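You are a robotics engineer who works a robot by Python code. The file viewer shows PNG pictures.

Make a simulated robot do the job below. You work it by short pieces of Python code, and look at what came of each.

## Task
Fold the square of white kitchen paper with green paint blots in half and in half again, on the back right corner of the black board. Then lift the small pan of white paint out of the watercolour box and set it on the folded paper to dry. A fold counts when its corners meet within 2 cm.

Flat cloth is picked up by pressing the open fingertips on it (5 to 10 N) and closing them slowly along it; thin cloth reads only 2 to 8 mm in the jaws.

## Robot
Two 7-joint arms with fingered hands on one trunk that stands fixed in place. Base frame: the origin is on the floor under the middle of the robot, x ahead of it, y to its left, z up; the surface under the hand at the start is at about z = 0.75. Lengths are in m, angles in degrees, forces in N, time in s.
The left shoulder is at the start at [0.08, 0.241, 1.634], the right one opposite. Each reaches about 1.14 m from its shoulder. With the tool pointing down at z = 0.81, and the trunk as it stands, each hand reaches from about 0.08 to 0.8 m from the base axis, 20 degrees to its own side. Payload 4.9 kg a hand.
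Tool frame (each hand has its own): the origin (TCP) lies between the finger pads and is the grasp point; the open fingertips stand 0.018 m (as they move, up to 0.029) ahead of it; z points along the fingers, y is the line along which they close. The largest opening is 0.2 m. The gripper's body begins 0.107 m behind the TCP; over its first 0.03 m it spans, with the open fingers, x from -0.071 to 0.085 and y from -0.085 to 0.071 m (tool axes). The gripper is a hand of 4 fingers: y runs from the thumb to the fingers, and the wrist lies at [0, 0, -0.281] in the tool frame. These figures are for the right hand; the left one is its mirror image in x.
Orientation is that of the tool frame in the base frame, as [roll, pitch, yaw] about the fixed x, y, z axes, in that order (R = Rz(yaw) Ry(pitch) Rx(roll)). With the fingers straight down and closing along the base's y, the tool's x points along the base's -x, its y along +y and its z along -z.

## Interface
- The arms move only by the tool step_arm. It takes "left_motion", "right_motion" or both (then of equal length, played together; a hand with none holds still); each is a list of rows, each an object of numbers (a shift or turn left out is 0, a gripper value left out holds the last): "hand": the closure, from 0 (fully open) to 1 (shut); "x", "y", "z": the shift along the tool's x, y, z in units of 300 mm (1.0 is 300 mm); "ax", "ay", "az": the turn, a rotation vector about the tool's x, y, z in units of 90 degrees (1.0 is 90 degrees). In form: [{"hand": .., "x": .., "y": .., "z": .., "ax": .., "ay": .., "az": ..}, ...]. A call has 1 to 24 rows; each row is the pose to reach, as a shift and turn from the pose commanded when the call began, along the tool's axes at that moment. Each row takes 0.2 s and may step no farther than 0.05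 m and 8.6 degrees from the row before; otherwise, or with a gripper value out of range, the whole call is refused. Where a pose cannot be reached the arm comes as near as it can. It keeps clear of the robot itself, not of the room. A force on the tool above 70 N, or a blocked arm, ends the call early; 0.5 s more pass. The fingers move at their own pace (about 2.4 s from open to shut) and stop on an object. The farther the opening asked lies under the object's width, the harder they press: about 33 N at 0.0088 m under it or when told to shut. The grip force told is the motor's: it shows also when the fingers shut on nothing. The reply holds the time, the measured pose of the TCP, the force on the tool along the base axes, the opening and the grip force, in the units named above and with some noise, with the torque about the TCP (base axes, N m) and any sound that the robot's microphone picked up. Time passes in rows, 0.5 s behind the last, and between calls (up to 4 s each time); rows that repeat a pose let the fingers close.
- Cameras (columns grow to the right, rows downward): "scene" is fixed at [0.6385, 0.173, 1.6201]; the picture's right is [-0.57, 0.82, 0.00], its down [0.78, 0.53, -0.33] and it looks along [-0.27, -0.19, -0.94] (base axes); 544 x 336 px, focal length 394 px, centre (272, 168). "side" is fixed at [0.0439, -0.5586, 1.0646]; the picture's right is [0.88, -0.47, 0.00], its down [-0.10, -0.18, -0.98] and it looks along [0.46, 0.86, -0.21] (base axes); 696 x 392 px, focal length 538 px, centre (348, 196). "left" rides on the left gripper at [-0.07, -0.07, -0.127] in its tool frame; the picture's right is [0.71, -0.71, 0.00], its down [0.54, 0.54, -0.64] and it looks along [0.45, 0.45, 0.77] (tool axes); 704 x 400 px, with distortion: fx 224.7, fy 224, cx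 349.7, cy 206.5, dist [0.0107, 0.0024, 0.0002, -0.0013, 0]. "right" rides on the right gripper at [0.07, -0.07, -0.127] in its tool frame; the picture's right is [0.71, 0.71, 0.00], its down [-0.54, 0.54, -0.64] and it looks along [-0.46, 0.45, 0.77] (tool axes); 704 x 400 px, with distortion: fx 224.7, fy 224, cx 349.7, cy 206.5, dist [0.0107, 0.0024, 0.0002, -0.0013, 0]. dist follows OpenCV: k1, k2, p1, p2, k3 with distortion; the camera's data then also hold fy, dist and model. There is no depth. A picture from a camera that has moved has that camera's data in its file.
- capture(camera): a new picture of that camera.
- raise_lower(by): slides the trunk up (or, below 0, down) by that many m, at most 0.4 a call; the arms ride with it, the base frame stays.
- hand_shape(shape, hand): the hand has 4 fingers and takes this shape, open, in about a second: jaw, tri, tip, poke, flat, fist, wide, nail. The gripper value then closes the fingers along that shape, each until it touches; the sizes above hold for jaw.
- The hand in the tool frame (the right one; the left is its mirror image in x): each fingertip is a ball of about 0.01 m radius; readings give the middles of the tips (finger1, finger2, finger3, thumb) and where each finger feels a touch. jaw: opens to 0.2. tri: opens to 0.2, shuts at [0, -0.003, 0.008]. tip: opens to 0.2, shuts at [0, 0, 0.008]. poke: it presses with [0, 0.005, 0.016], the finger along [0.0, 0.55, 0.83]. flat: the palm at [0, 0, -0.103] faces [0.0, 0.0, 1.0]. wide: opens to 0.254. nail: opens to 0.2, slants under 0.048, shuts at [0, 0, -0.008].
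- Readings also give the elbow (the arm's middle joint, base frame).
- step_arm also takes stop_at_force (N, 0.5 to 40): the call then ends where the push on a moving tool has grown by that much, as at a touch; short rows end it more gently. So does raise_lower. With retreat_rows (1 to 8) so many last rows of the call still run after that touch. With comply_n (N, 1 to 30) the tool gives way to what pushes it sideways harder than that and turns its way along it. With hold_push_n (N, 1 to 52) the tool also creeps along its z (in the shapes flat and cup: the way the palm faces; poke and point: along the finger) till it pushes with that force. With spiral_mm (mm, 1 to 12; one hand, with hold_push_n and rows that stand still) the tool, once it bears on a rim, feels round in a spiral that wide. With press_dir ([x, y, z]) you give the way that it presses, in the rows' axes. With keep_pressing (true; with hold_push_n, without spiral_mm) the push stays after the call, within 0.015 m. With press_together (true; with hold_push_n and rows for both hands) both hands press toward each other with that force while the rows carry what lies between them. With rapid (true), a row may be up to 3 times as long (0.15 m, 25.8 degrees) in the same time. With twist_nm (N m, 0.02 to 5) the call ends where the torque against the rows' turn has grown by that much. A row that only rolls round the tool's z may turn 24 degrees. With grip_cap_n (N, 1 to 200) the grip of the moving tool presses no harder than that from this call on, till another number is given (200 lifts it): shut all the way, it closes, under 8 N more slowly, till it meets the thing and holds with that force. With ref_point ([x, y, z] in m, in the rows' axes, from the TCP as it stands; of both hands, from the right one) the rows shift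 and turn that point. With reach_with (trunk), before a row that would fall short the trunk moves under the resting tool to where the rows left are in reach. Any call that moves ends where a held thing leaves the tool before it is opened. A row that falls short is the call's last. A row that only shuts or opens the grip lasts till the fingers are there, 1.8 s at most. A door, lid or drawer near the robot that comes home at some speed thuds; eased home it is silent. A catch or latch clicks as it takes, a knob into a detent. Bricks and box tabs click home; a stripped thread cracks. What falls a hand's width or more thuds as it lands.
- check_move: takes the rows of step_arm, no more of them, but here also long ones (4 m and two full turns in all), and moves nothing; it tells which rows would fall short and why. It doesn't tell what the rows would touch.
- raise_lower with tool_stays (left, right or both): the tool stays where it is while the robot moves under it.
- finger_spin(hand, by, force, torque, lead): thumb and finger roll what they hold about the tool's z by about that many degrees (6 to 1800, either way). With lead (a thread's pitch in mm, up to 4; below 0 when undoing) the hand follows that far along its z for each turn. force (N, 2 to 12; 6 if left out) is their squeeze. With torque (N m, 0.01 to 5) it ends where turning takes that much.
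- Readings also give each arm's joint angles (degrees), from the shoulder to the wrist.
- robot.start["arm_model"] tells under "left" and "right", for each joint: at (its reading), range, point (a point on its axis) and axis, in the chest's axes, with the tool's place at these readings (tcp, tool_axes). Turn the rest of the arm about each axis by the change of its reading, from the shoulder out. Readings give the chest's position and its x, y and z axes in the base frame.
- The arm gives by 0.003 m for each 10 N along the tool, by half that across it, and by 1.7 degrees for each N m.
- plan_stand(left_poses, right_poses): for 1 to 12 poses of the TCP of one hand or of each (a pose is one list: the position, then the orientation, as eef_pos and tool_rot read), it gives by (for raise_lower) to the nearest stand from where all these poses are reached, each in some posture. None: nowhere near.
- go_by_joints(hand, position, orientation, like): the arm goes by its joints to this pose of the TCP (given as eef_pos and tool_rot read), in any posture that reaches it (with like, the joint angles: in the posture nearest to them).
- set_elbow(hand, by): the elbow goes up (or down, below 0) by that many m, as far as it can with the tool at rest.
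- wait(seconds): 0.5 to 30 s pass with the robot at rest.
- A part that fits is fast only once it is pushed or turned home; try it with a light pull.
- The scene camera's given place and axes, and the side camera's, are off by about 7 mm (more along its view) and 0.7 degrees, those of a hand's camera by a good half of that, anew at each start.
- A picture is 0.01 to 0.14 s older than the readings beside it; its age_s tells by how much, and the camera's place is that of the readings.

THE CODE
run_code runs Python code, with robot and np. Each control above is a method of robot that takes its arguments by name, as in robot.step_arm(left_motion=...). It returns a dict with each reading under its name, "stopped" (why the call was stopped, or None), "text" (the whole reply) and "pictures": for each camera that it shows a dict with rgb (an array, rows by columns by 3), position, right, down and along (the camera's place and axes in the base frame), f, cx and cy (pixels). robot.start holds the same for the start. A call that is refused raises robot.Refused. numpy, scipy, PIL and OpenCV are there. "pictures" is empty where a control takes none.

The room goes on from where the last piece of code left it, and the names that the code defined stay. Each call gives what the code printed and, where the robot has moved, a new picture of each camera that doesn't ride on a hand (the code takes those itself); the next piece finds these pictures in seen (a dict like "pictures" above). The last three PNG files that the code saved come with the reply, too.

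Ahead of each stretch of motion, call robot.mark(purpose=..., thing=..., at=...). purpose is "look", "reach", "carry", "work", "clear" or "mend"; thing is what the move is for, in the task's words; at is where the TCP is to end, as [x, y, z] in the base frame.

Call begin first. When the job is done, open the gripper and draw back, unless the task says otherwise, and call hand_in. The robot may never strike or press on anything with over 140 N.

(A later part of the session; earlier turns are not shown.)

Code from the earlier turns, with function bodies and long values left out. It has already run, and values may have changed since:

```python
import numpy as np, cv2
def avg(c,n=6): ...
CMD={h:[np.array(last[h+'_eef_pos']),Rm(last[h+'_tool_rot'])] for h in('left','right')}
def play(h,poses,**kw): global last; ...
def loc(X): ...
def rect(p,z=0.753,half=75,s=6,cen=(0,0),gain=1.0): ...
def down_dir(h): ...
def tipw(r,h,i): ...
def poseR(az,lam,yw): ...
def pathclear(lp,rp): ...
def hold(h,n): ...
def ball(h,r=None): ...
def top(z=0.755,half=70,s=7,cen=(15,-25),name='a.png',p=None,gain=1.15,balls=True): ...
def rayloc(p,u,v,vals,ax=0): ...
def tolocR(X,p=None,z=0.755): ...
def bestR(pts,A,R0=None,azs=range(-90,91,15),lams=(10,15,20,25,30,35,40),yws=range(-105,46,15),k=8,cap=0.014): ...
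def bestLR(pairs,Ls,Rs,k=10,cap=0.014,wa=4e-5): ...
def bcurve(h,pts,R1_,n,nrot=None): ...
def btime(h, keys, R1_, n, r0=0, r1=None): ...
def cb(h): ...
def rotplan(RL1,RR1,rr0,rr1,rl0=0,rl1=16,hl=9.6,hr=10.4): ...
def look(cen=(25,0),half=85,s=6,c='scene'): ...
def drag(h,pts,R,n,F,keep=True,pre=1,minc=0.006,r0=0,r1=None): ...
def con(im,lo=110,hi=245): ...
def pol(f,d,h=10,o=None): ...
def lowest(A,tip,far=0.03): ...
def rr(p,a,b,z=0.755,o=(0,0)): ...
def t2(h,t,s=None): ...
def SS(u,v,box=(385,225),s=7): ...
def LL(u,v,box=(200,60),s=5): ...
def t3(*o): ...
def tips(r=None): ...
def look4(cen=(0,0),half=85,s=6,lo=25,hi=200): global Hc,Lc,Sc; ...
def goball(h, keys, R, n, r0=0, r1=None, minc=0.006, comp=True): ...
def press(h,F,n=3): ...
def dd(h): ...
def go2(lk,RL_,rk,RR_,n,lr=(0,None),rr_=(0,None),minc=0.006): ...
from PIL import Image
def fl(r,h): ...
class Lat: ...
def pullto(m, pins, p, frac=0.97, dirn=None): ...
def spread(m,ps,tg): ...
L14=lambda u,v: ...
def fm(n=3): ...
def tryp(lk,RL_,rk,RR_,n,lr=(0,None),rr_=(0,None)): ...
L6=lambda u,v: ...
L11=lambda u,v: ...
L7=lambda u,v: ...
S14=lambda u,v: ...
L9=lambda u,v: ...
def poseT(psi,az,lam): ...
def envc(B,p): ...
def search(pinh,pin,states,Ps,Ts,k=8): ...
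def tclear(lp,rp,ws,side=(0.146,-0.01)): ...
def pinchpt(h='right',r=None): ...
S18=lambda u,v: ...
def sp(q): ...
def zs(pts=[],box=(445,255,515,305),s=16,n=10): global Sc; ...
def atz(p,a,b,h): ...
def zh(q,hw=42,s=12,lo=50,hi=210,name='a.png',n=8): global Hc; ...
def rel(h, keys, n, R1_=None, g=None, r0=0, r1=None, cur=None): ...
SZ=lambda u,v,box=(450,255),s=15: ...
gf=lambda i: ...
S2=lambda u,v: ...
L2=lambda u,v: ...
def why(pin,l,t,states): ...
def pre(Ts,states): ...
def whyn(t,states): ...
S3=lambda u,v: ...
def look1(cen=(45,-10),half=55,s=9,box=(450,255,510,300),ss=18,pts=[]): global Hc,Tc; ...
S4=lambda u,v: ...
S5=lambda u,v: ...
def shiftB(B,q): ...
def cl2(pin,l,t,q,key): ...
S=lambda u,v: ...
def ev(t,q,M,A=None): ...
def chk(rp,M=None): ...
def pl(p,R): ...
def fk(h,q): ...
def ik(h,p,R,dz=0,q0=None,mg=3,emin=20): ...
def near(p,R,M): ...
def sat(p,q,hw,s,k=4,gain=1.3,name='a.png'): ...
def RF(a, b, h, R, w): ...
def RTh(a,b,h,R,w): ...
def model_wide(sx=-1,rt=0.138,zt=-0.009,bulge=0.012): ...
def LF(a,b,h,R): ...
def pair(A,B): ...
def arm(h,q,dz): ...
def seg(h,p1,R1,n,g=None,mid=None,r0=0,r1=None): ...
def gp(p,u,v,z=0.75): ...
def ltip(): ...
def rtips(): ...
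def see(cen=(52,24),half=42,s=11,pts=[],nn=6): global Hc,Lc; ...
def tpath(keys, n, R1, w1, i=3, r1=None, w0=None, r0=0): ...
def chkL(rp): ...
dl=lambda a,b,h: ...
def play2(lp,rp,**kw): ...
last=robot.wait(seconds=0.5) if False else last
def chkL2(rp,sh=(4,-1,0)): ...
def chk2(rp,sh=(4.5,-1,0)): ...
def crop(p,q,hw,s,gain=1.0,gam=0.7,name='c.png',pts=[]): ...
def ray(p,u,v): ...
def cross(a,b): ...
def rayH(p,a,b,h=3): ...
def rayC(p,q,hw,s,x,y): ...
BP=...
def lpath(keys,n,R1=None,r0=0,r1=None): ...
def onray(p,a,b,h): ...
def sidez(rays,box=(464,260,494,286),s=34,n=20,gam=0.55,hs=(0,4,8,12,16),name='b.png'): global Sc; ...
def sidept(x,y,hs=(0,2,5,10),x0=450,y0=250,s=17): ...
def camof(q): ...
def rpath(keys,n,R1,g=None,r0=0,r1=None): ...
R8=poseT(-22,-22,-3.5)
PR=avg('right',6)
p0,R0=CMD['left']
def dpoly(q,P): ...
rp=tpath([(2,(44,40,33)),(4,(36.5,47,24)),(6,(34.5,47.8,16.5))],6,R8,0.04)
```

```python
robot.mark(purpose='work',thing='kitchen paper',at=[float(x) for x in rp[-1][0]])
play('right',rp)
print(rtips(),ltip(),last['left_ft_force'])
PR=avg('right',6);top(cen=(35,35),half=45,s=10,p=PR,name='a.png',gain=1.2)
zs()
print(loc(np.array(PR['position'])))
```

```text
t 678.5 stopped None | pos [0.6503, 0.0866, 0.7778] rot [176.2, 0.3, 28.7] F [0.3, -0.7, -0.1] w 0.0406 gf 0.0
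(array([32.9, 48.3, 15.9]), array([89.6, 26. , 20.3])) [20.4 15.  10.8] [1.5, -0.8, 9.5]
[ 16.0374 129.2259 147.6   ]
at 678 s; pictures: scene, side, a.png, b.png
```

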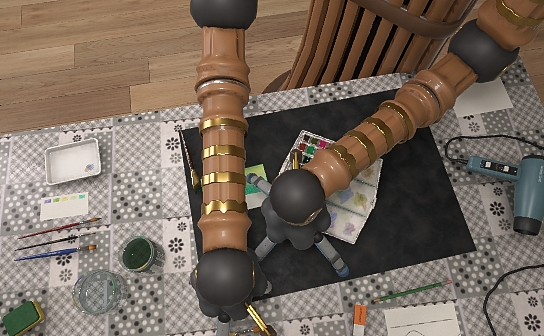

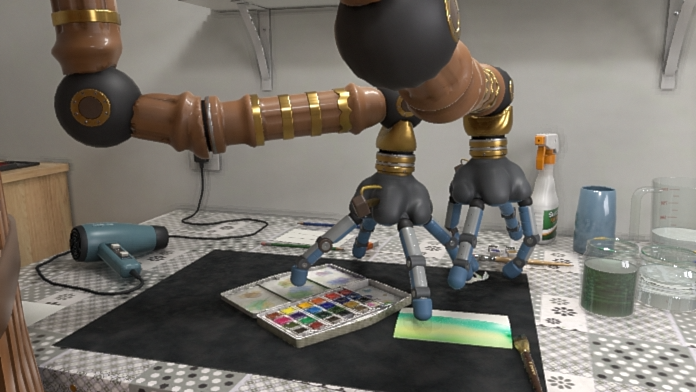

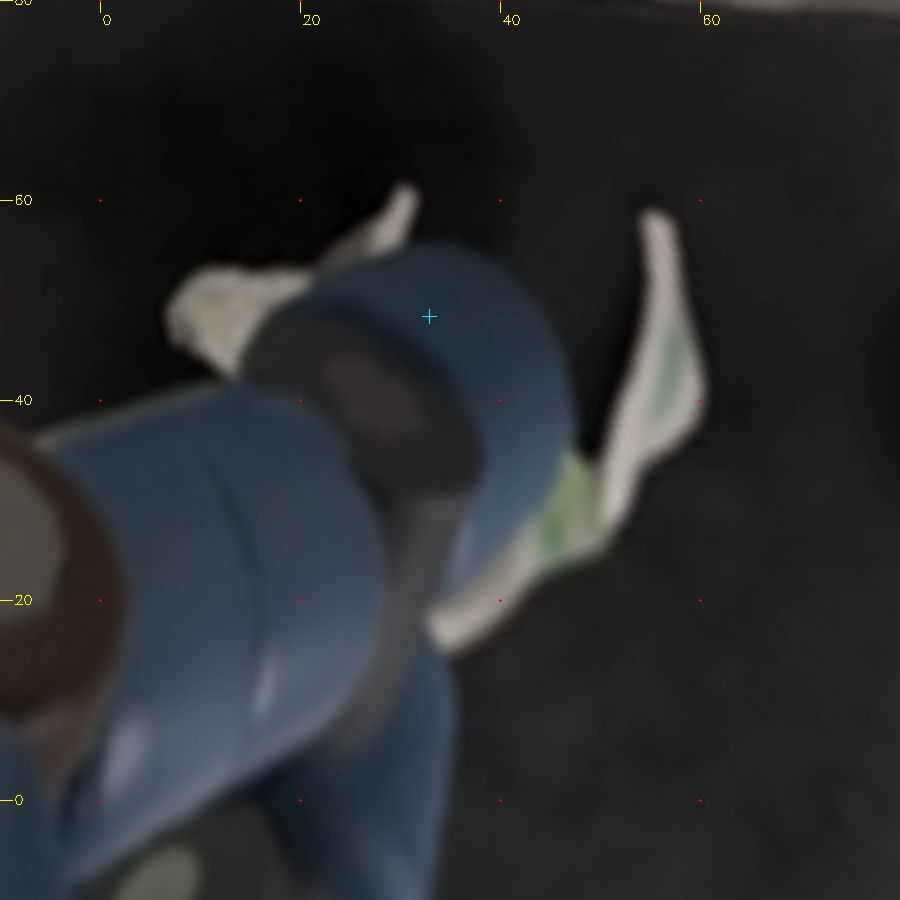

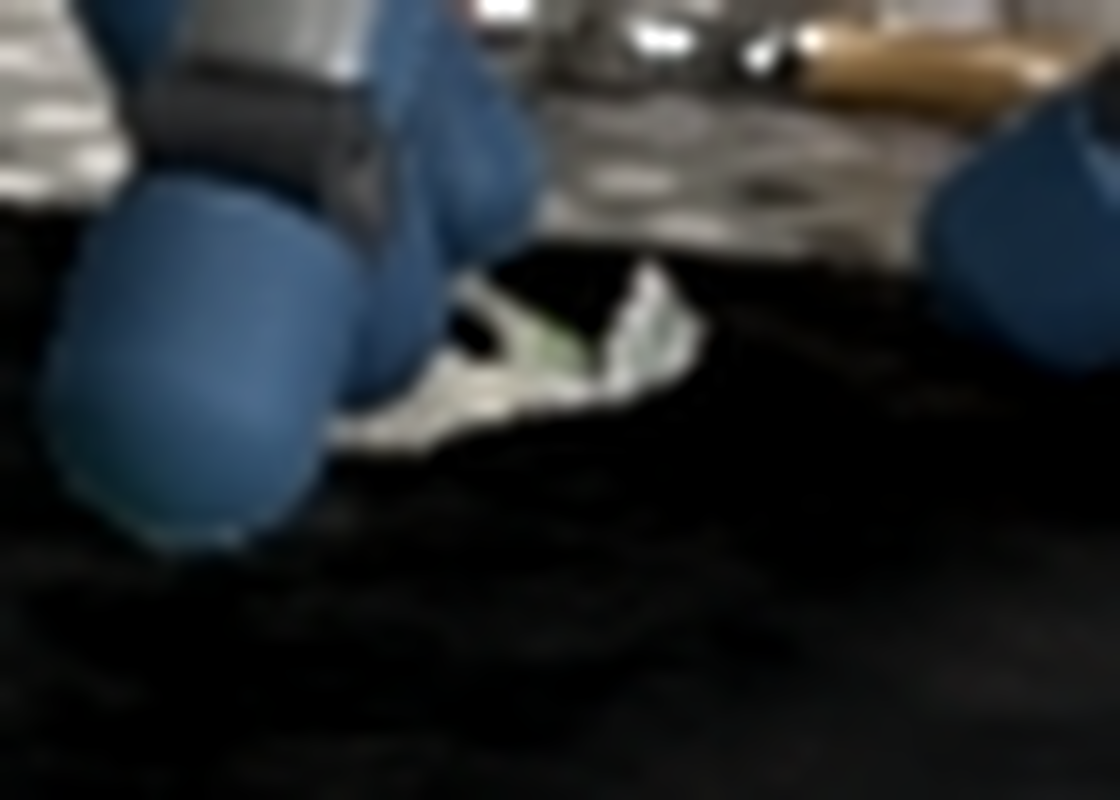

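```python
p0,R0=CMD['right']
play('right',[(p0+dl(-1.2,-0.8,-1.5),R0,None),(p0+dl(-2.2,-1.3,-3),R0,None)])
r=play('right',hold('right',5),hold_push_n=11,press_dir=down_dir('right'),keep_pressing=True)
print(rtips(),ltip(),last['left_ft_force'])
PR0=avg('right',4);top(cen=(30,30),half=45,s=10,p=PR0,name='c.png',gain=1.2)
lp=lpath([(4,(16.3-5.5,14-4,1.2))],4)
play('left',lp)
print(rtips(),ltip(),last['left_ft_force'],last['right_ft_force'])
PR=avg('right',6);top(cen=(30,30),half=45,s=10,p=PR,name='a.png',gain=1.2)
zs()
```

```text
t 679.2 stopped None | pos [0.6476, 0.0861, 0.776] rot [176.2, 0.3, 28.7] F [0.5, -0.1, 0.5] w 0.0406 gf 0.1
t 681.1 stopped None | pos [0.6475, 0.0871, 0.7716] rot [176.8, 0.0, 28.9] F [-3.1, -0.1, 11.0] w 0.0412 gf 0.1
(array([32.4, 46.9, 11.5]), array([87.1, 24.8, 13.7])) [20.4 14.2 11.1] [0.0, 0.1, 8.6]
t 682.5 stopped None | pos [0.4626, 0.1233, 0.7623] rot [-175.7, -0.1, 78.7] F [3.7, 0.2, 9.0] w 0.2535 gf 0.0
(array([33.1, 46.4, 11.4]), array([88.4, 24.5, 15.6])) [13.9 11.7  9.3] [3.7, 0.2, 9.0] [-1.7, -1.2, 9.9]
at 683 s; pictures: scene, side, c.png, a.png, b.png
```

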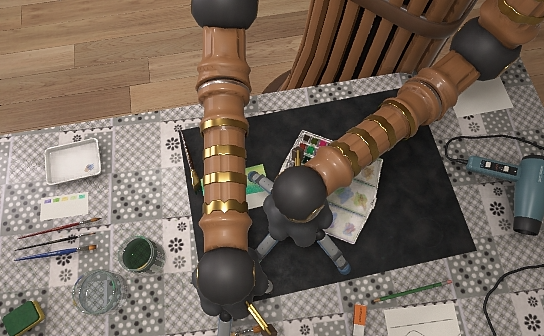

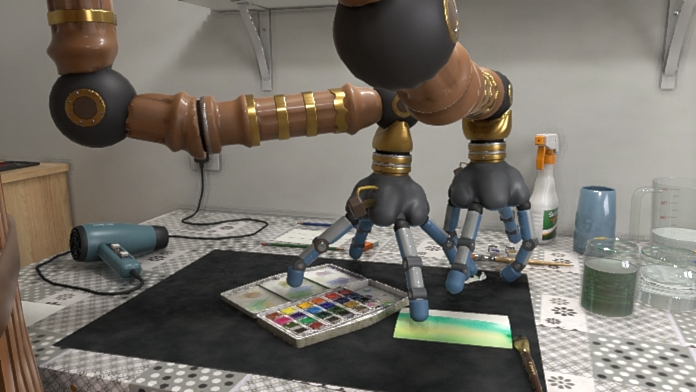

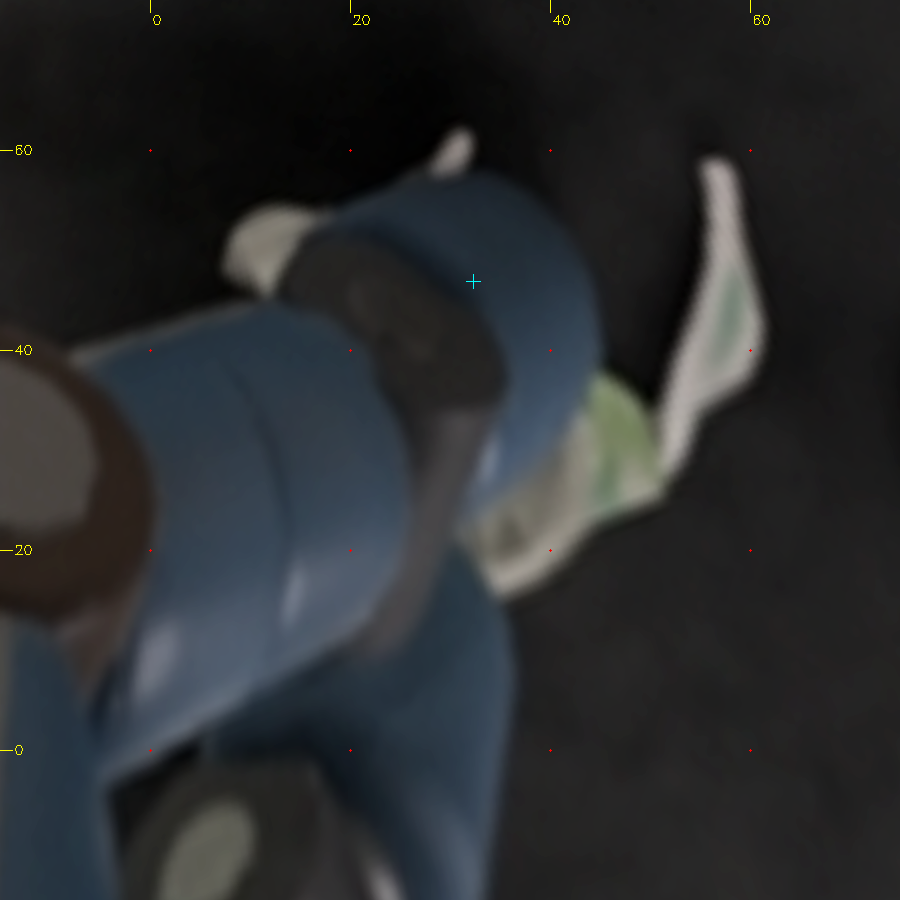

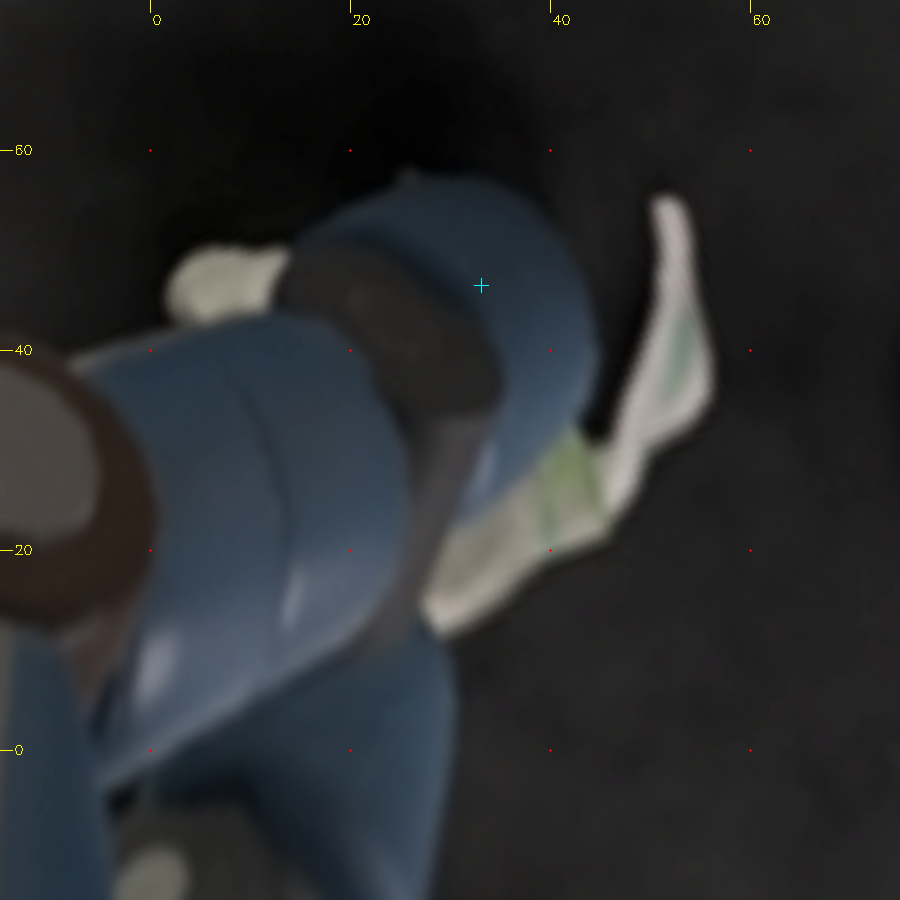

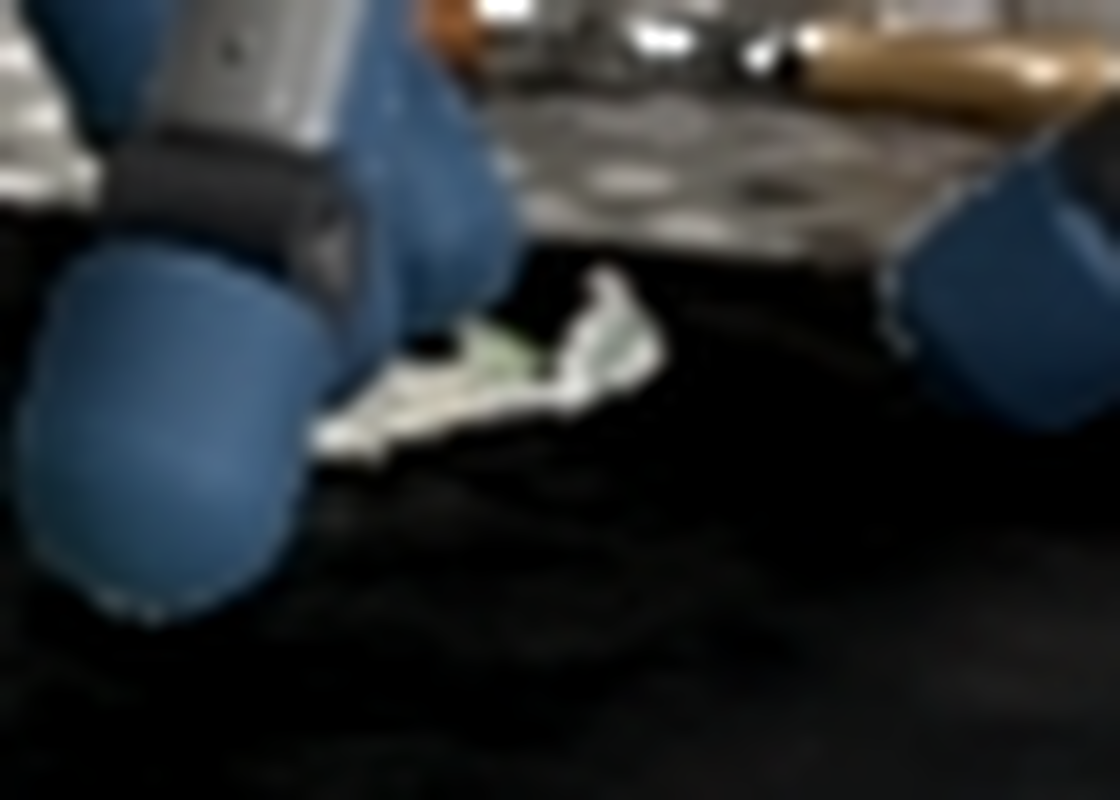

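```python
lp=lpath([(4,(10.8-6,10-5.5,1.2))],4)
play('left',lp)
print(rtips(),ltip(),last['left_ft_force'],last['right_ft_force'])
PR=avg('right',6);top(cen=(25,25),half=45,s=10,p=PR,name='a.png',gain=1.2)
PL=avg('left',4);crop(PL,(20,25,5),70,7,name='c.png')
zs()
```

```text
t 684.1 stopped None | pos [0.4524, 0.1231, 0.7614] rot [-175.6, -0.1, 78.8] F [0.1, 1.1, 8.9] w 0.2536 gf 0.1
(array([32.2, 47.3, 11.2]), array([88.7, 24.4, 15.5])) [8.4 6.2 8.1] [0.1, 1.1, 8.9] [-2.5, -2.7, 11.2]
at 684 s; pictures: scene, side, a.png, c.png, b.png
```

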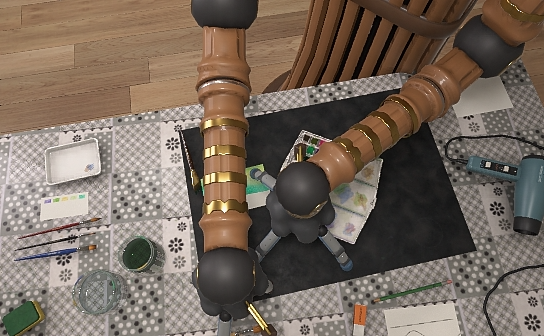

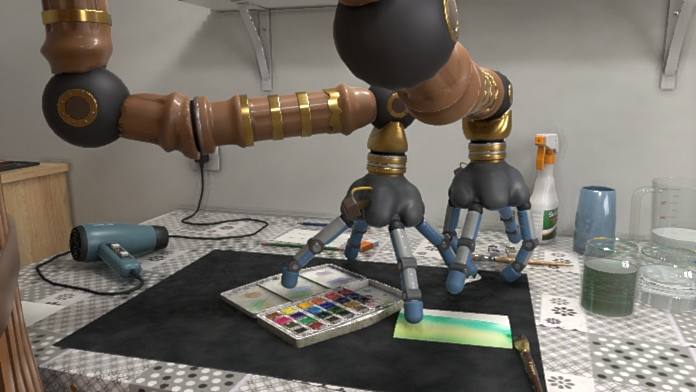

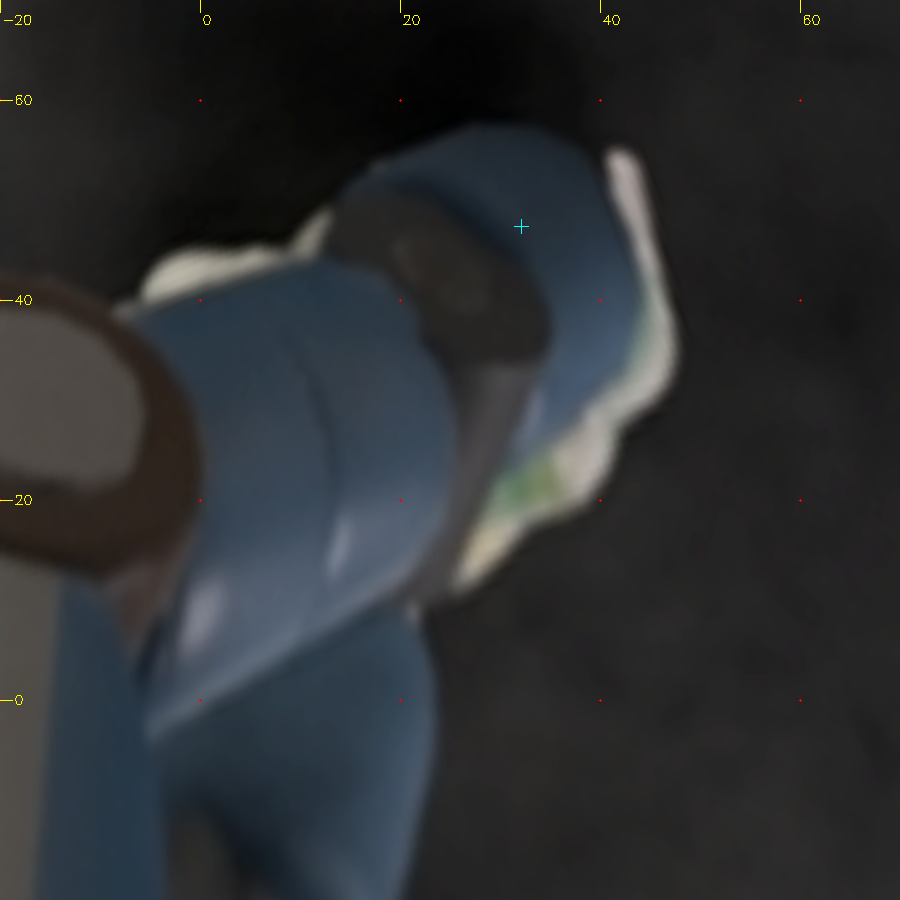

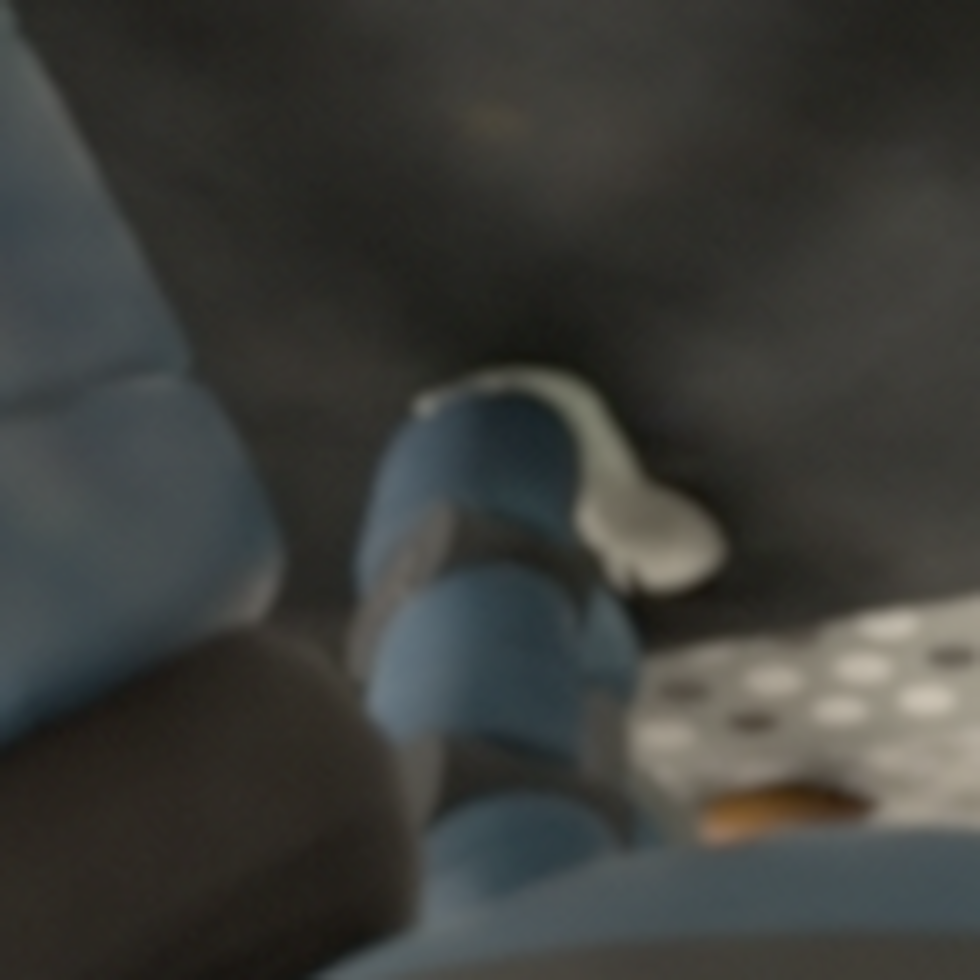

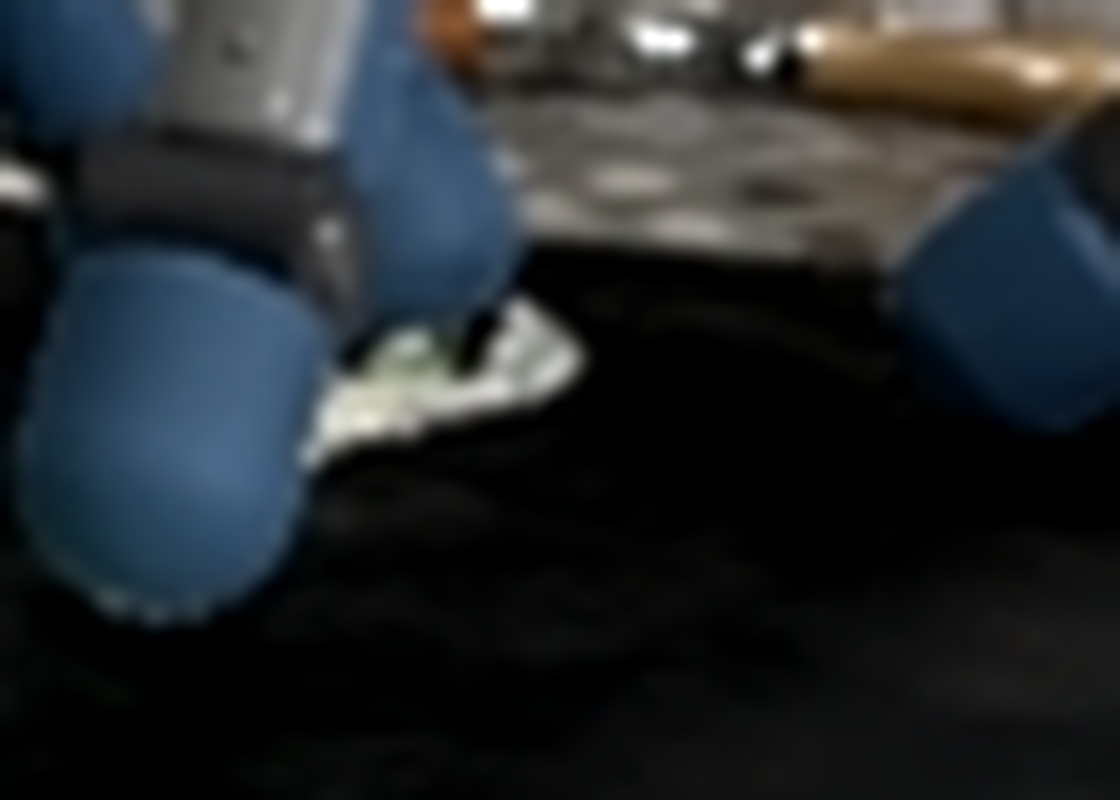

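```python
c=loc(tipw(last,'right',3))
rp=tpath([(2,(c[0],c[1],24)),(4,(36,39,37)),(6,(46,22,41))],6,R8,0.04)
print(chk2(rp))
robot.mark(purpose='work',thing='kitchen paper',at=[float(x) for x in rp[-1][0]])
play('right',rp)
print(rtips(),ltip(),last['left_ft_force'])
PR=avg('right',6);top(cen=(25,30),half=45,s=10,p=PR,name='a.png',gain=1.2)
crop(PR,(22,36,5),50,9,gain=1.1,gam=1.0)
zs()
print(loc(np.array(PR['position'])))
```

```text
[(27, 80), (28, 80), (26, 78), (24, 73), (22, 67), (20, 58)]
t 685.8 stopped None | pos [0.6416, 0.0575, 0.7976] rot [176.0, 0.0, 28.5] F [-1.2, 0.1, 0.2] w 0.0405 gf 0.1
(array([44.9, 20.9, 35.5]), array([101.3,  -2.1,  40.2])) [7.9 7.7 9.1] [2.3, 1.2, 8.7]
[ 27.3045 103.1648 165.1   ]
at 686 s; pictures: scene, side, a.png, c.png, b.png
```

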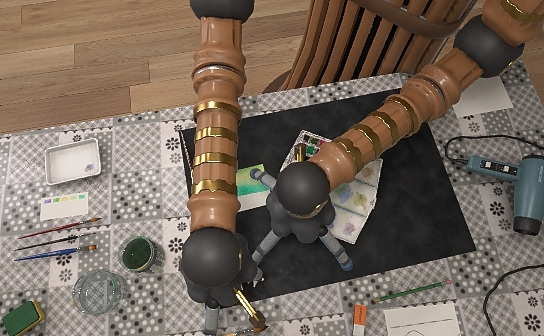

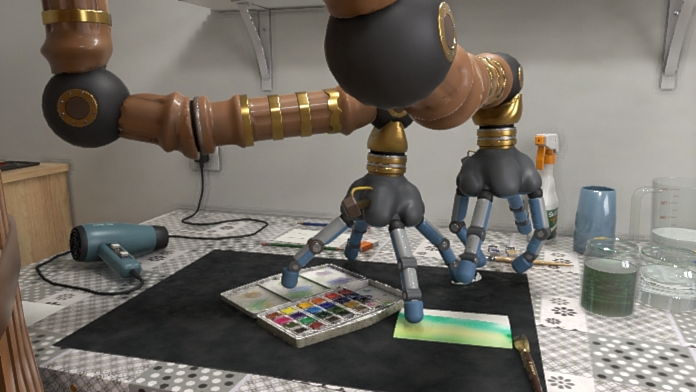

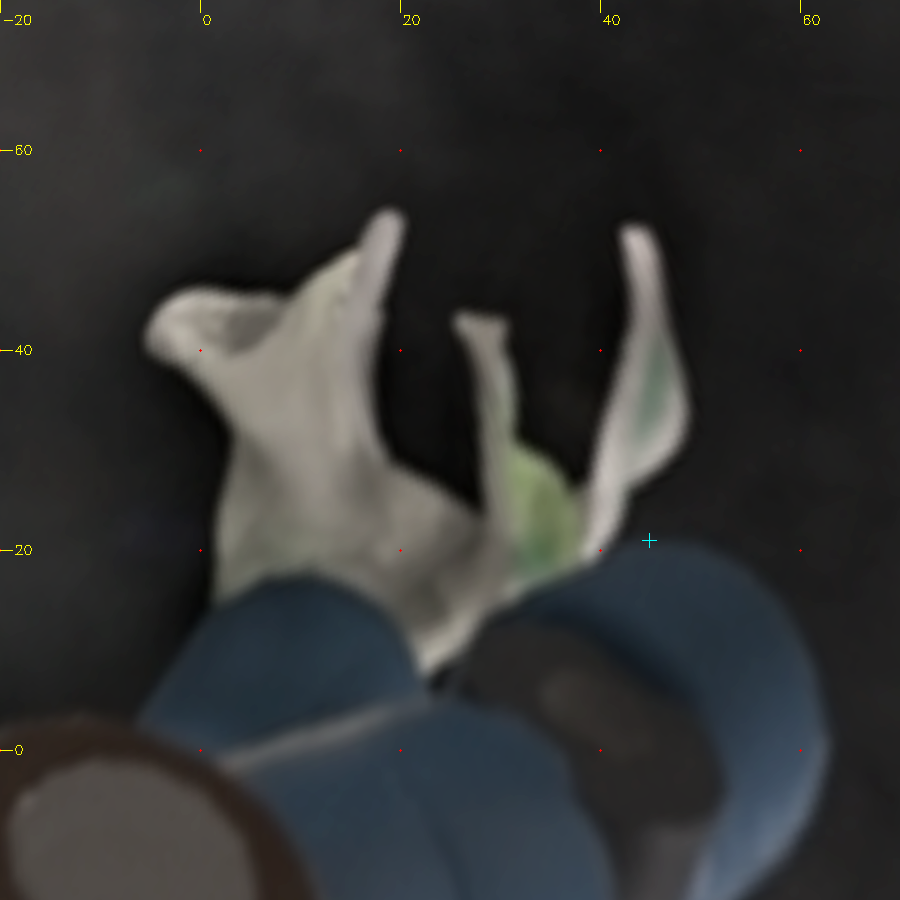

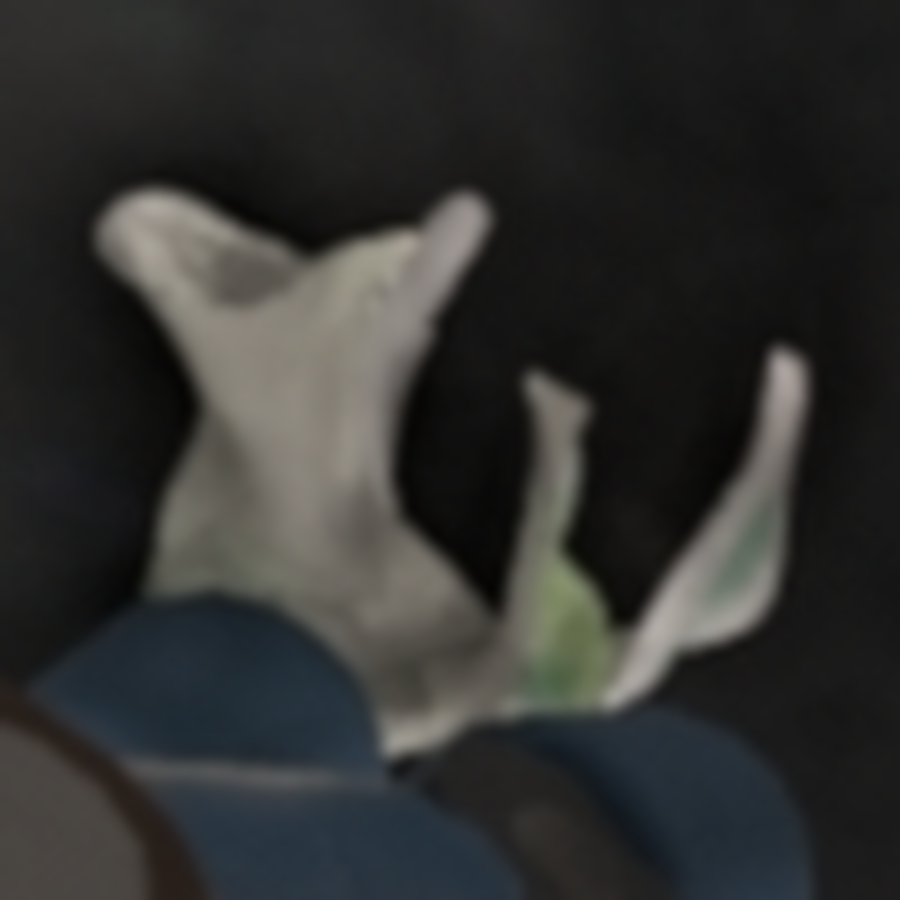

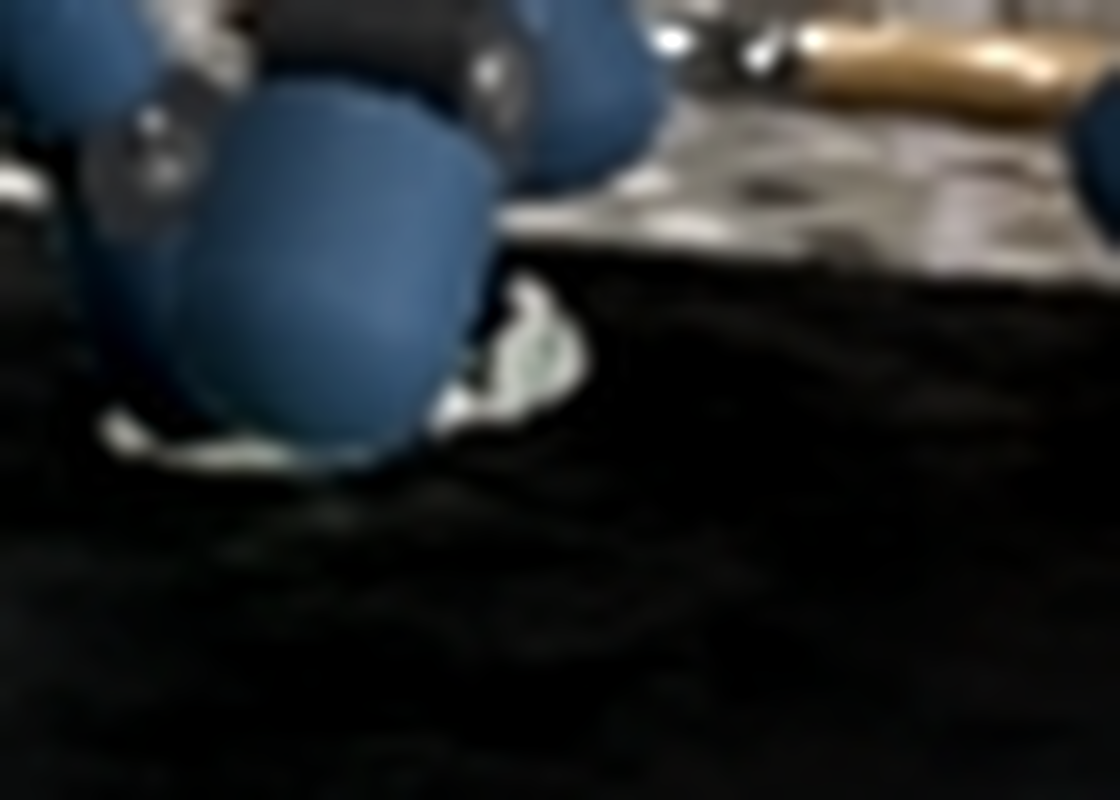

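```python
Hc=avg('scene',6)
im=rect(Hc,0.763,200,2,(-130,-70),1.1)
def mk(im,q,cen,half,s,c=(255,0,255)): cv2.circle(im,(int((q[0]-cen[0]+half)*s),int((half-(q[1]-cen[1]))*s)),int(10*s),c,1)
for i in range(4):
    q=loc(tipw(last,'left',i));mk(im,q,(-130,-70),200,2);mk(im,q[:2]+np.array([-21,-18]),(-130,-70),200,2,(0,255,255))
Image.fromarray(im).save('a.png')
```

```text
at 686 s; pictures: a.png
```

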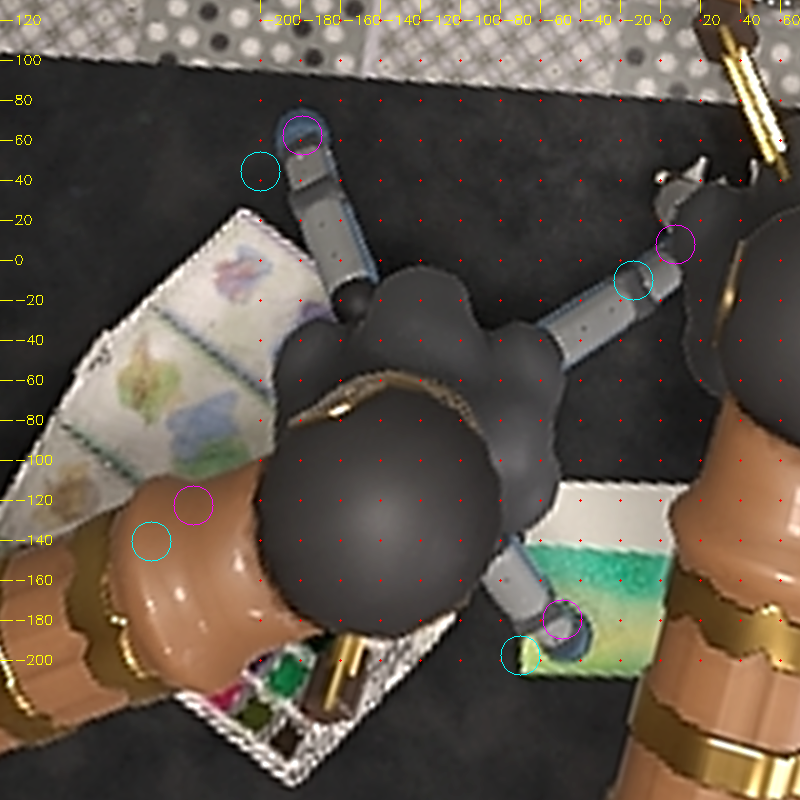

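```python
rp=tpath([(2,(45,36,34)),(4,(44,44.5,23)),(5,(43.8,46,17.5))],5,R8,0.04)
print(chk2(rp),chk2(rp[-1:],(4.5+15,-1-8,0)))
robot.mark(purpose='work',thing='kitchen paper',at=[float(x) for x in rp[-1][0]])
play('right',rp)
print(rtips(),ltip(),last['left_ft_force'])
PR=avg('right',6);top(cen=(30,30),half=45,s=10,p=PR,name='a.png',gain=1.2)
zs()
print(loc(np.array(PR['position'])))
```

```text
[(23, 61), (27, 65), (30, 67), (31, 69), (31, 70)] [(29, 70)]
t 687.3 stopped None | pos [0.6564, 0.0762, 0.7786] rot [175.8, 0.5, 28.5] F [0.5, -0.1, 0.5] w 0.0405 gf 0.1
(array([44.5, 44.6, 16.4]), array([100.9,  21.7,  21.3])) [8.1 7.  9.2] [1.1, 0.3, 9.7]
[ 25.4588 128.9293 147.5   ]
at 687 s; pictures: scene, side, a.png, b.png
```

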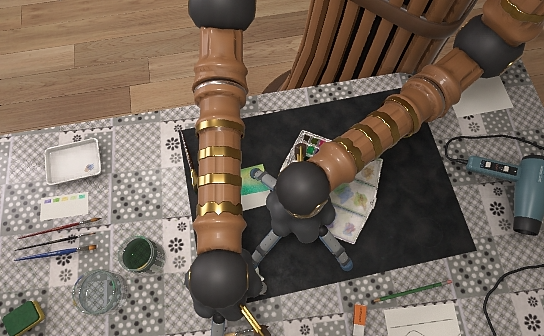

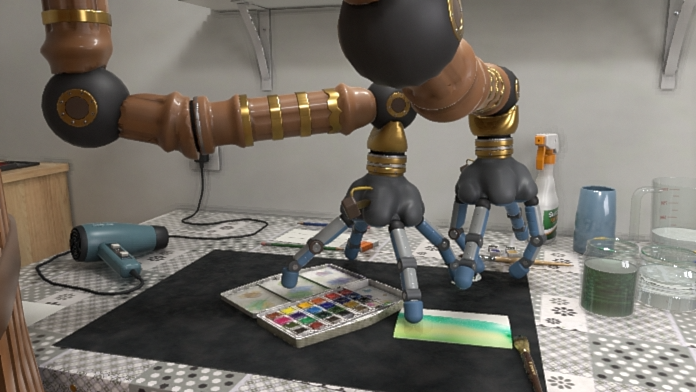

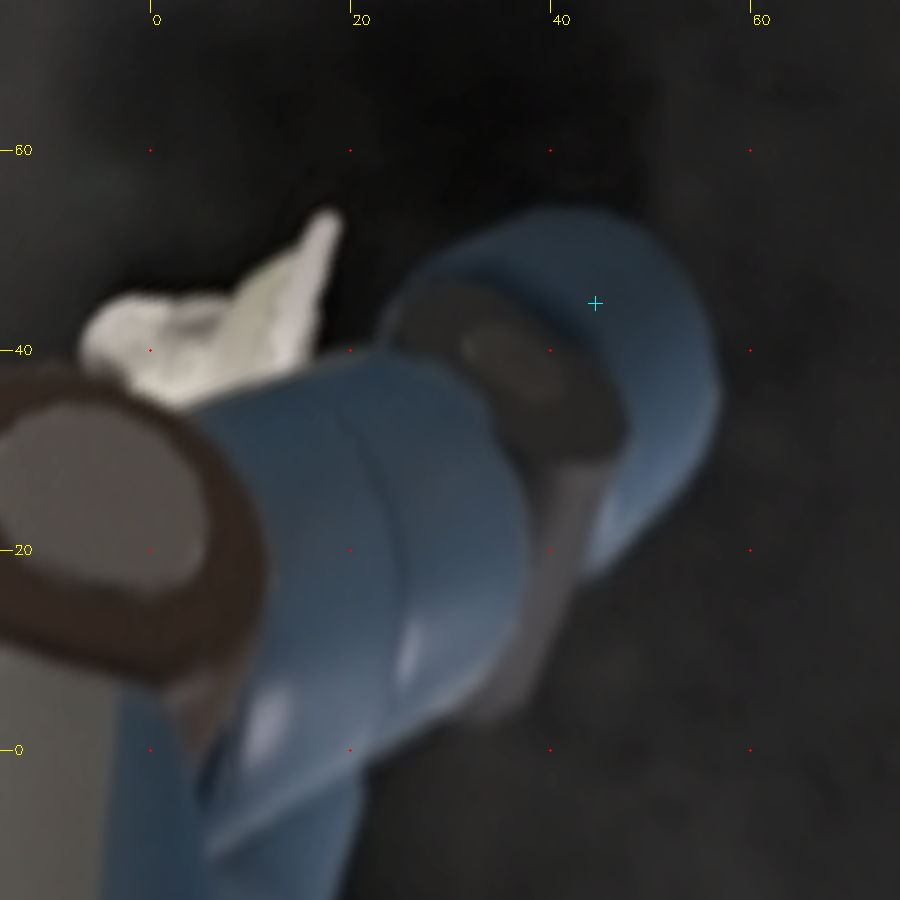

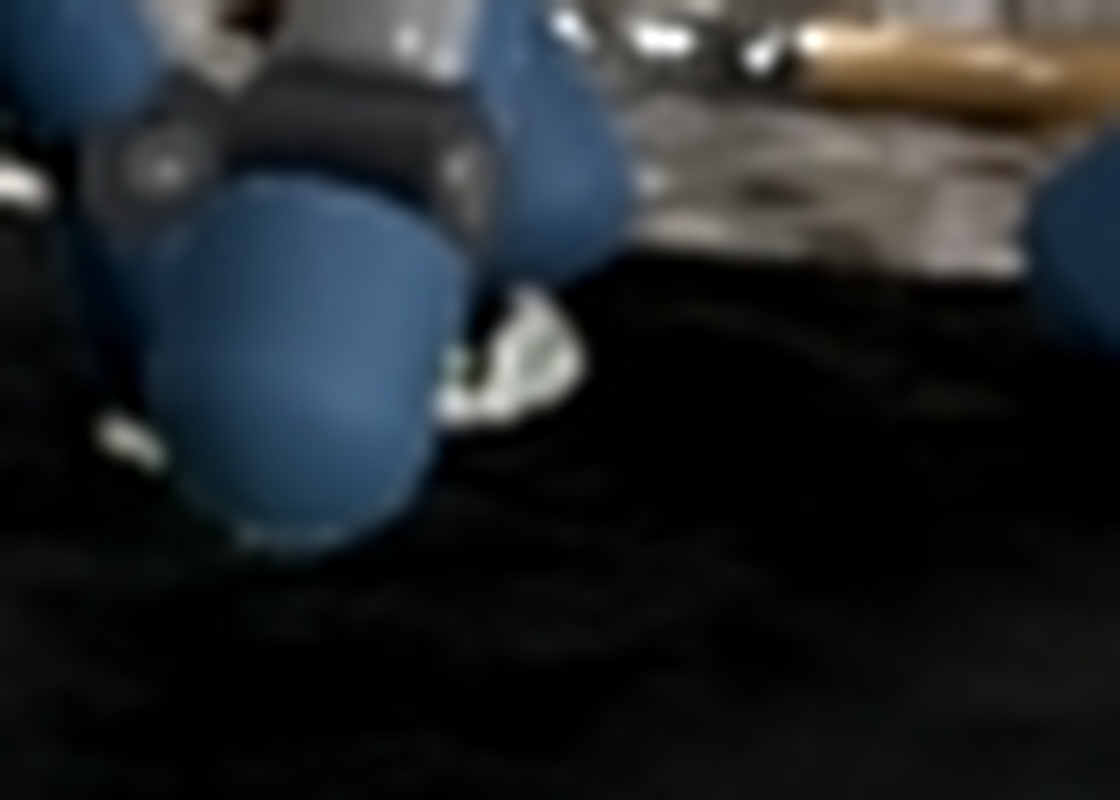

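```python
p0,R0=CMD['right']
play('right',[(p0+dl(-0.4,-0.8,-2),R0,None),(p0+dl(-0.7,-1.5,-4),R0,None)])
r=play('right',hold('right',5),hold_push_n=11,press_dir=down_dir('right'),keep_pressing=True)
print(rtips(),ltip(),last['left_ft_force'])
lp=lpath([(4,(4.8+7,4.5-4,1.2))],4)
play('left',lp)
print(rtips(),ltip(),last['left_ft_force'],last['right_ft_force'])
PR=avg('right',6);top(cen=(30,30),half=45,s=10,p=PR,name='a.png',gain=1.2)
zs()
```

```text
t 687.9 stopped None | pos [0.6547, 0.0767, 0.7754] rot [175.8, 0.3, 28.5] F [0.4, -0.2, 0.5] w 0.0405 gf 0.0
t 689.3 stopped None | pos [0.6553, 0.078, 0.7737] rot [176.4, 0.3, 28.6] F [-2.6, -0.1, 11.0] w 0.0407 gf 0.1
(array([44.6, 44.9, 13.7]), array([98.9, 22.5, 16. ])) [8.  6.7 9.1] [0.8, 0.1, 9.6]
t 690.6 stopped None | pos [0.4564, 0.1174, 0.7627] rot [-175.9, -0.3, 79.2] F [-0.5, 3.7, 9.3] w 0.2535 gf 0.1
(array([45.5, 44.8, 10.1]), array([100.5,  22.2,  14.9])) [12.   5.5  9.9] [-0.5, 3.7, 9.3] [-1.2, -0.1, 10.2]
at 691 s; pictures: scene, side, a.png, b.png
```

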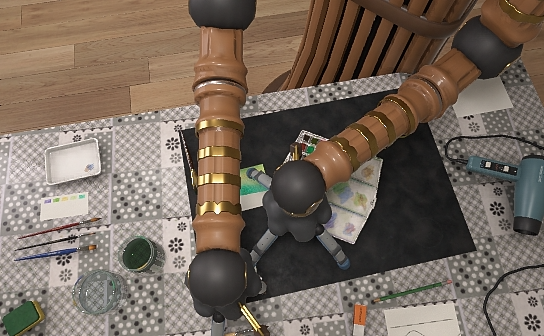

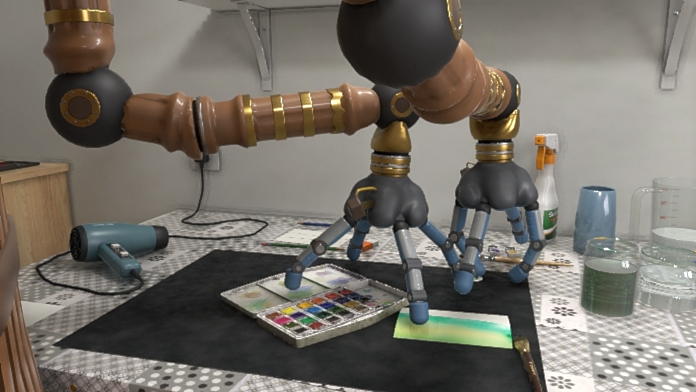

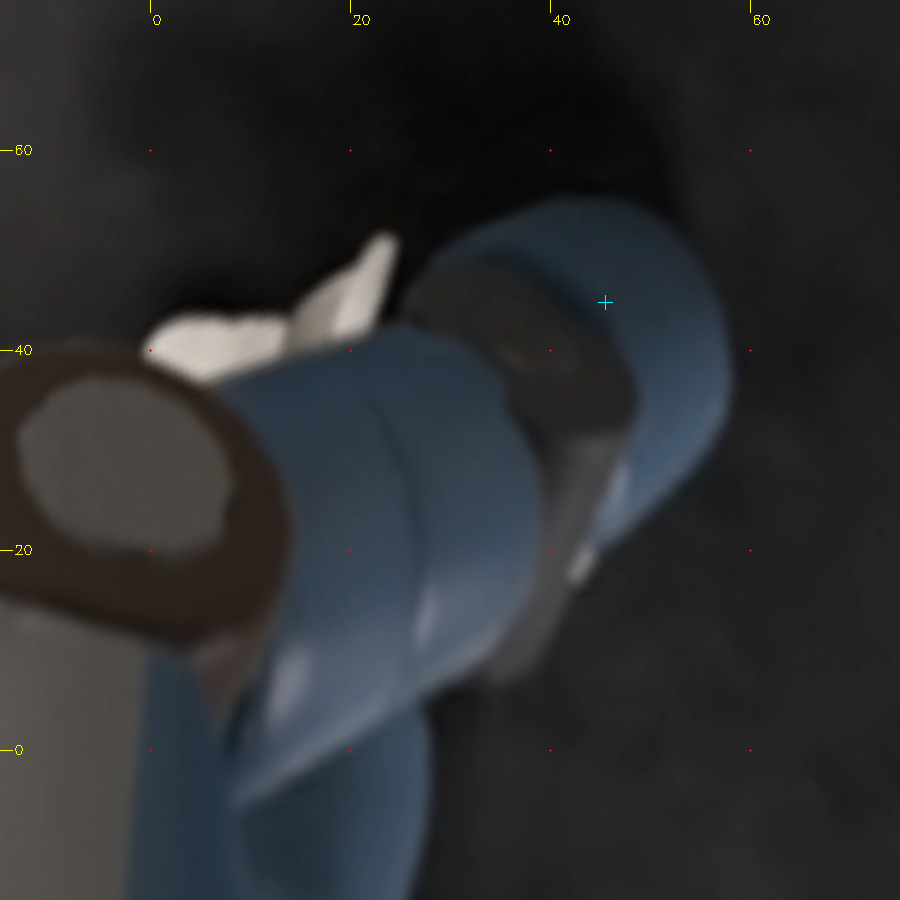

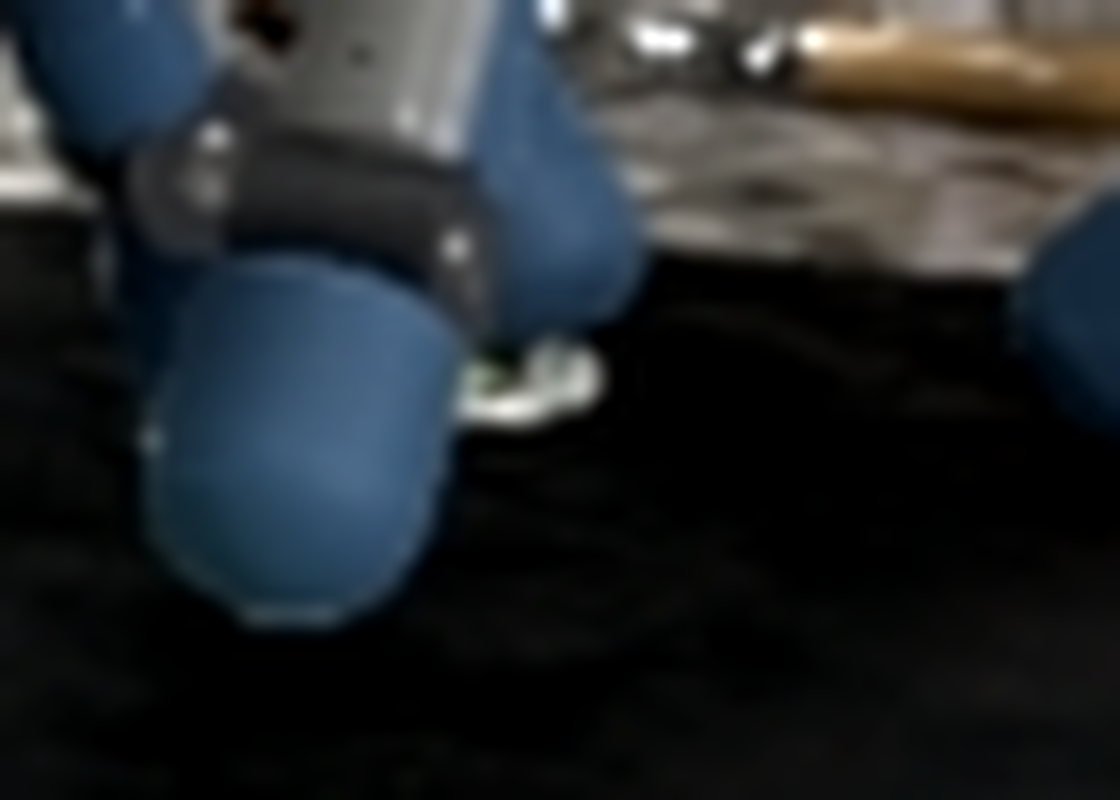

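```python
lp=lpath([(3,(19.5,-1.5,1.2)),(7,(23,-7,1.2))],7)
play('left',lp)
print(rtips(),ltip(),last['left_ft_force'],last['right_ft_force'])
PR=avg('right',6);top(cen=(30,30),half=45,s=10,p=PR,name='a.png',gain=1.2)
PL=avg('left',4);crop(PL,(30,15,5),70,7,name='c.png')
zs()
```

```text
t 692.6 stopped None | pos [0.4607, 0.1033, 0.7643] rot [-175.6, -0.2, 79.3] F [-0.6, 2.7, 8.7] w 0.2536 gf 0.1
(array([46.9, 43.6,  9.6]), array([101.8,  21. ,  14.4])) [25.3 -2.8 12.1] [-0.6, 2.7, 8.7] [0.8, -3.1, 11.4]
at 693 s; pictures: scene, side, a.png, c.png, b.png
```

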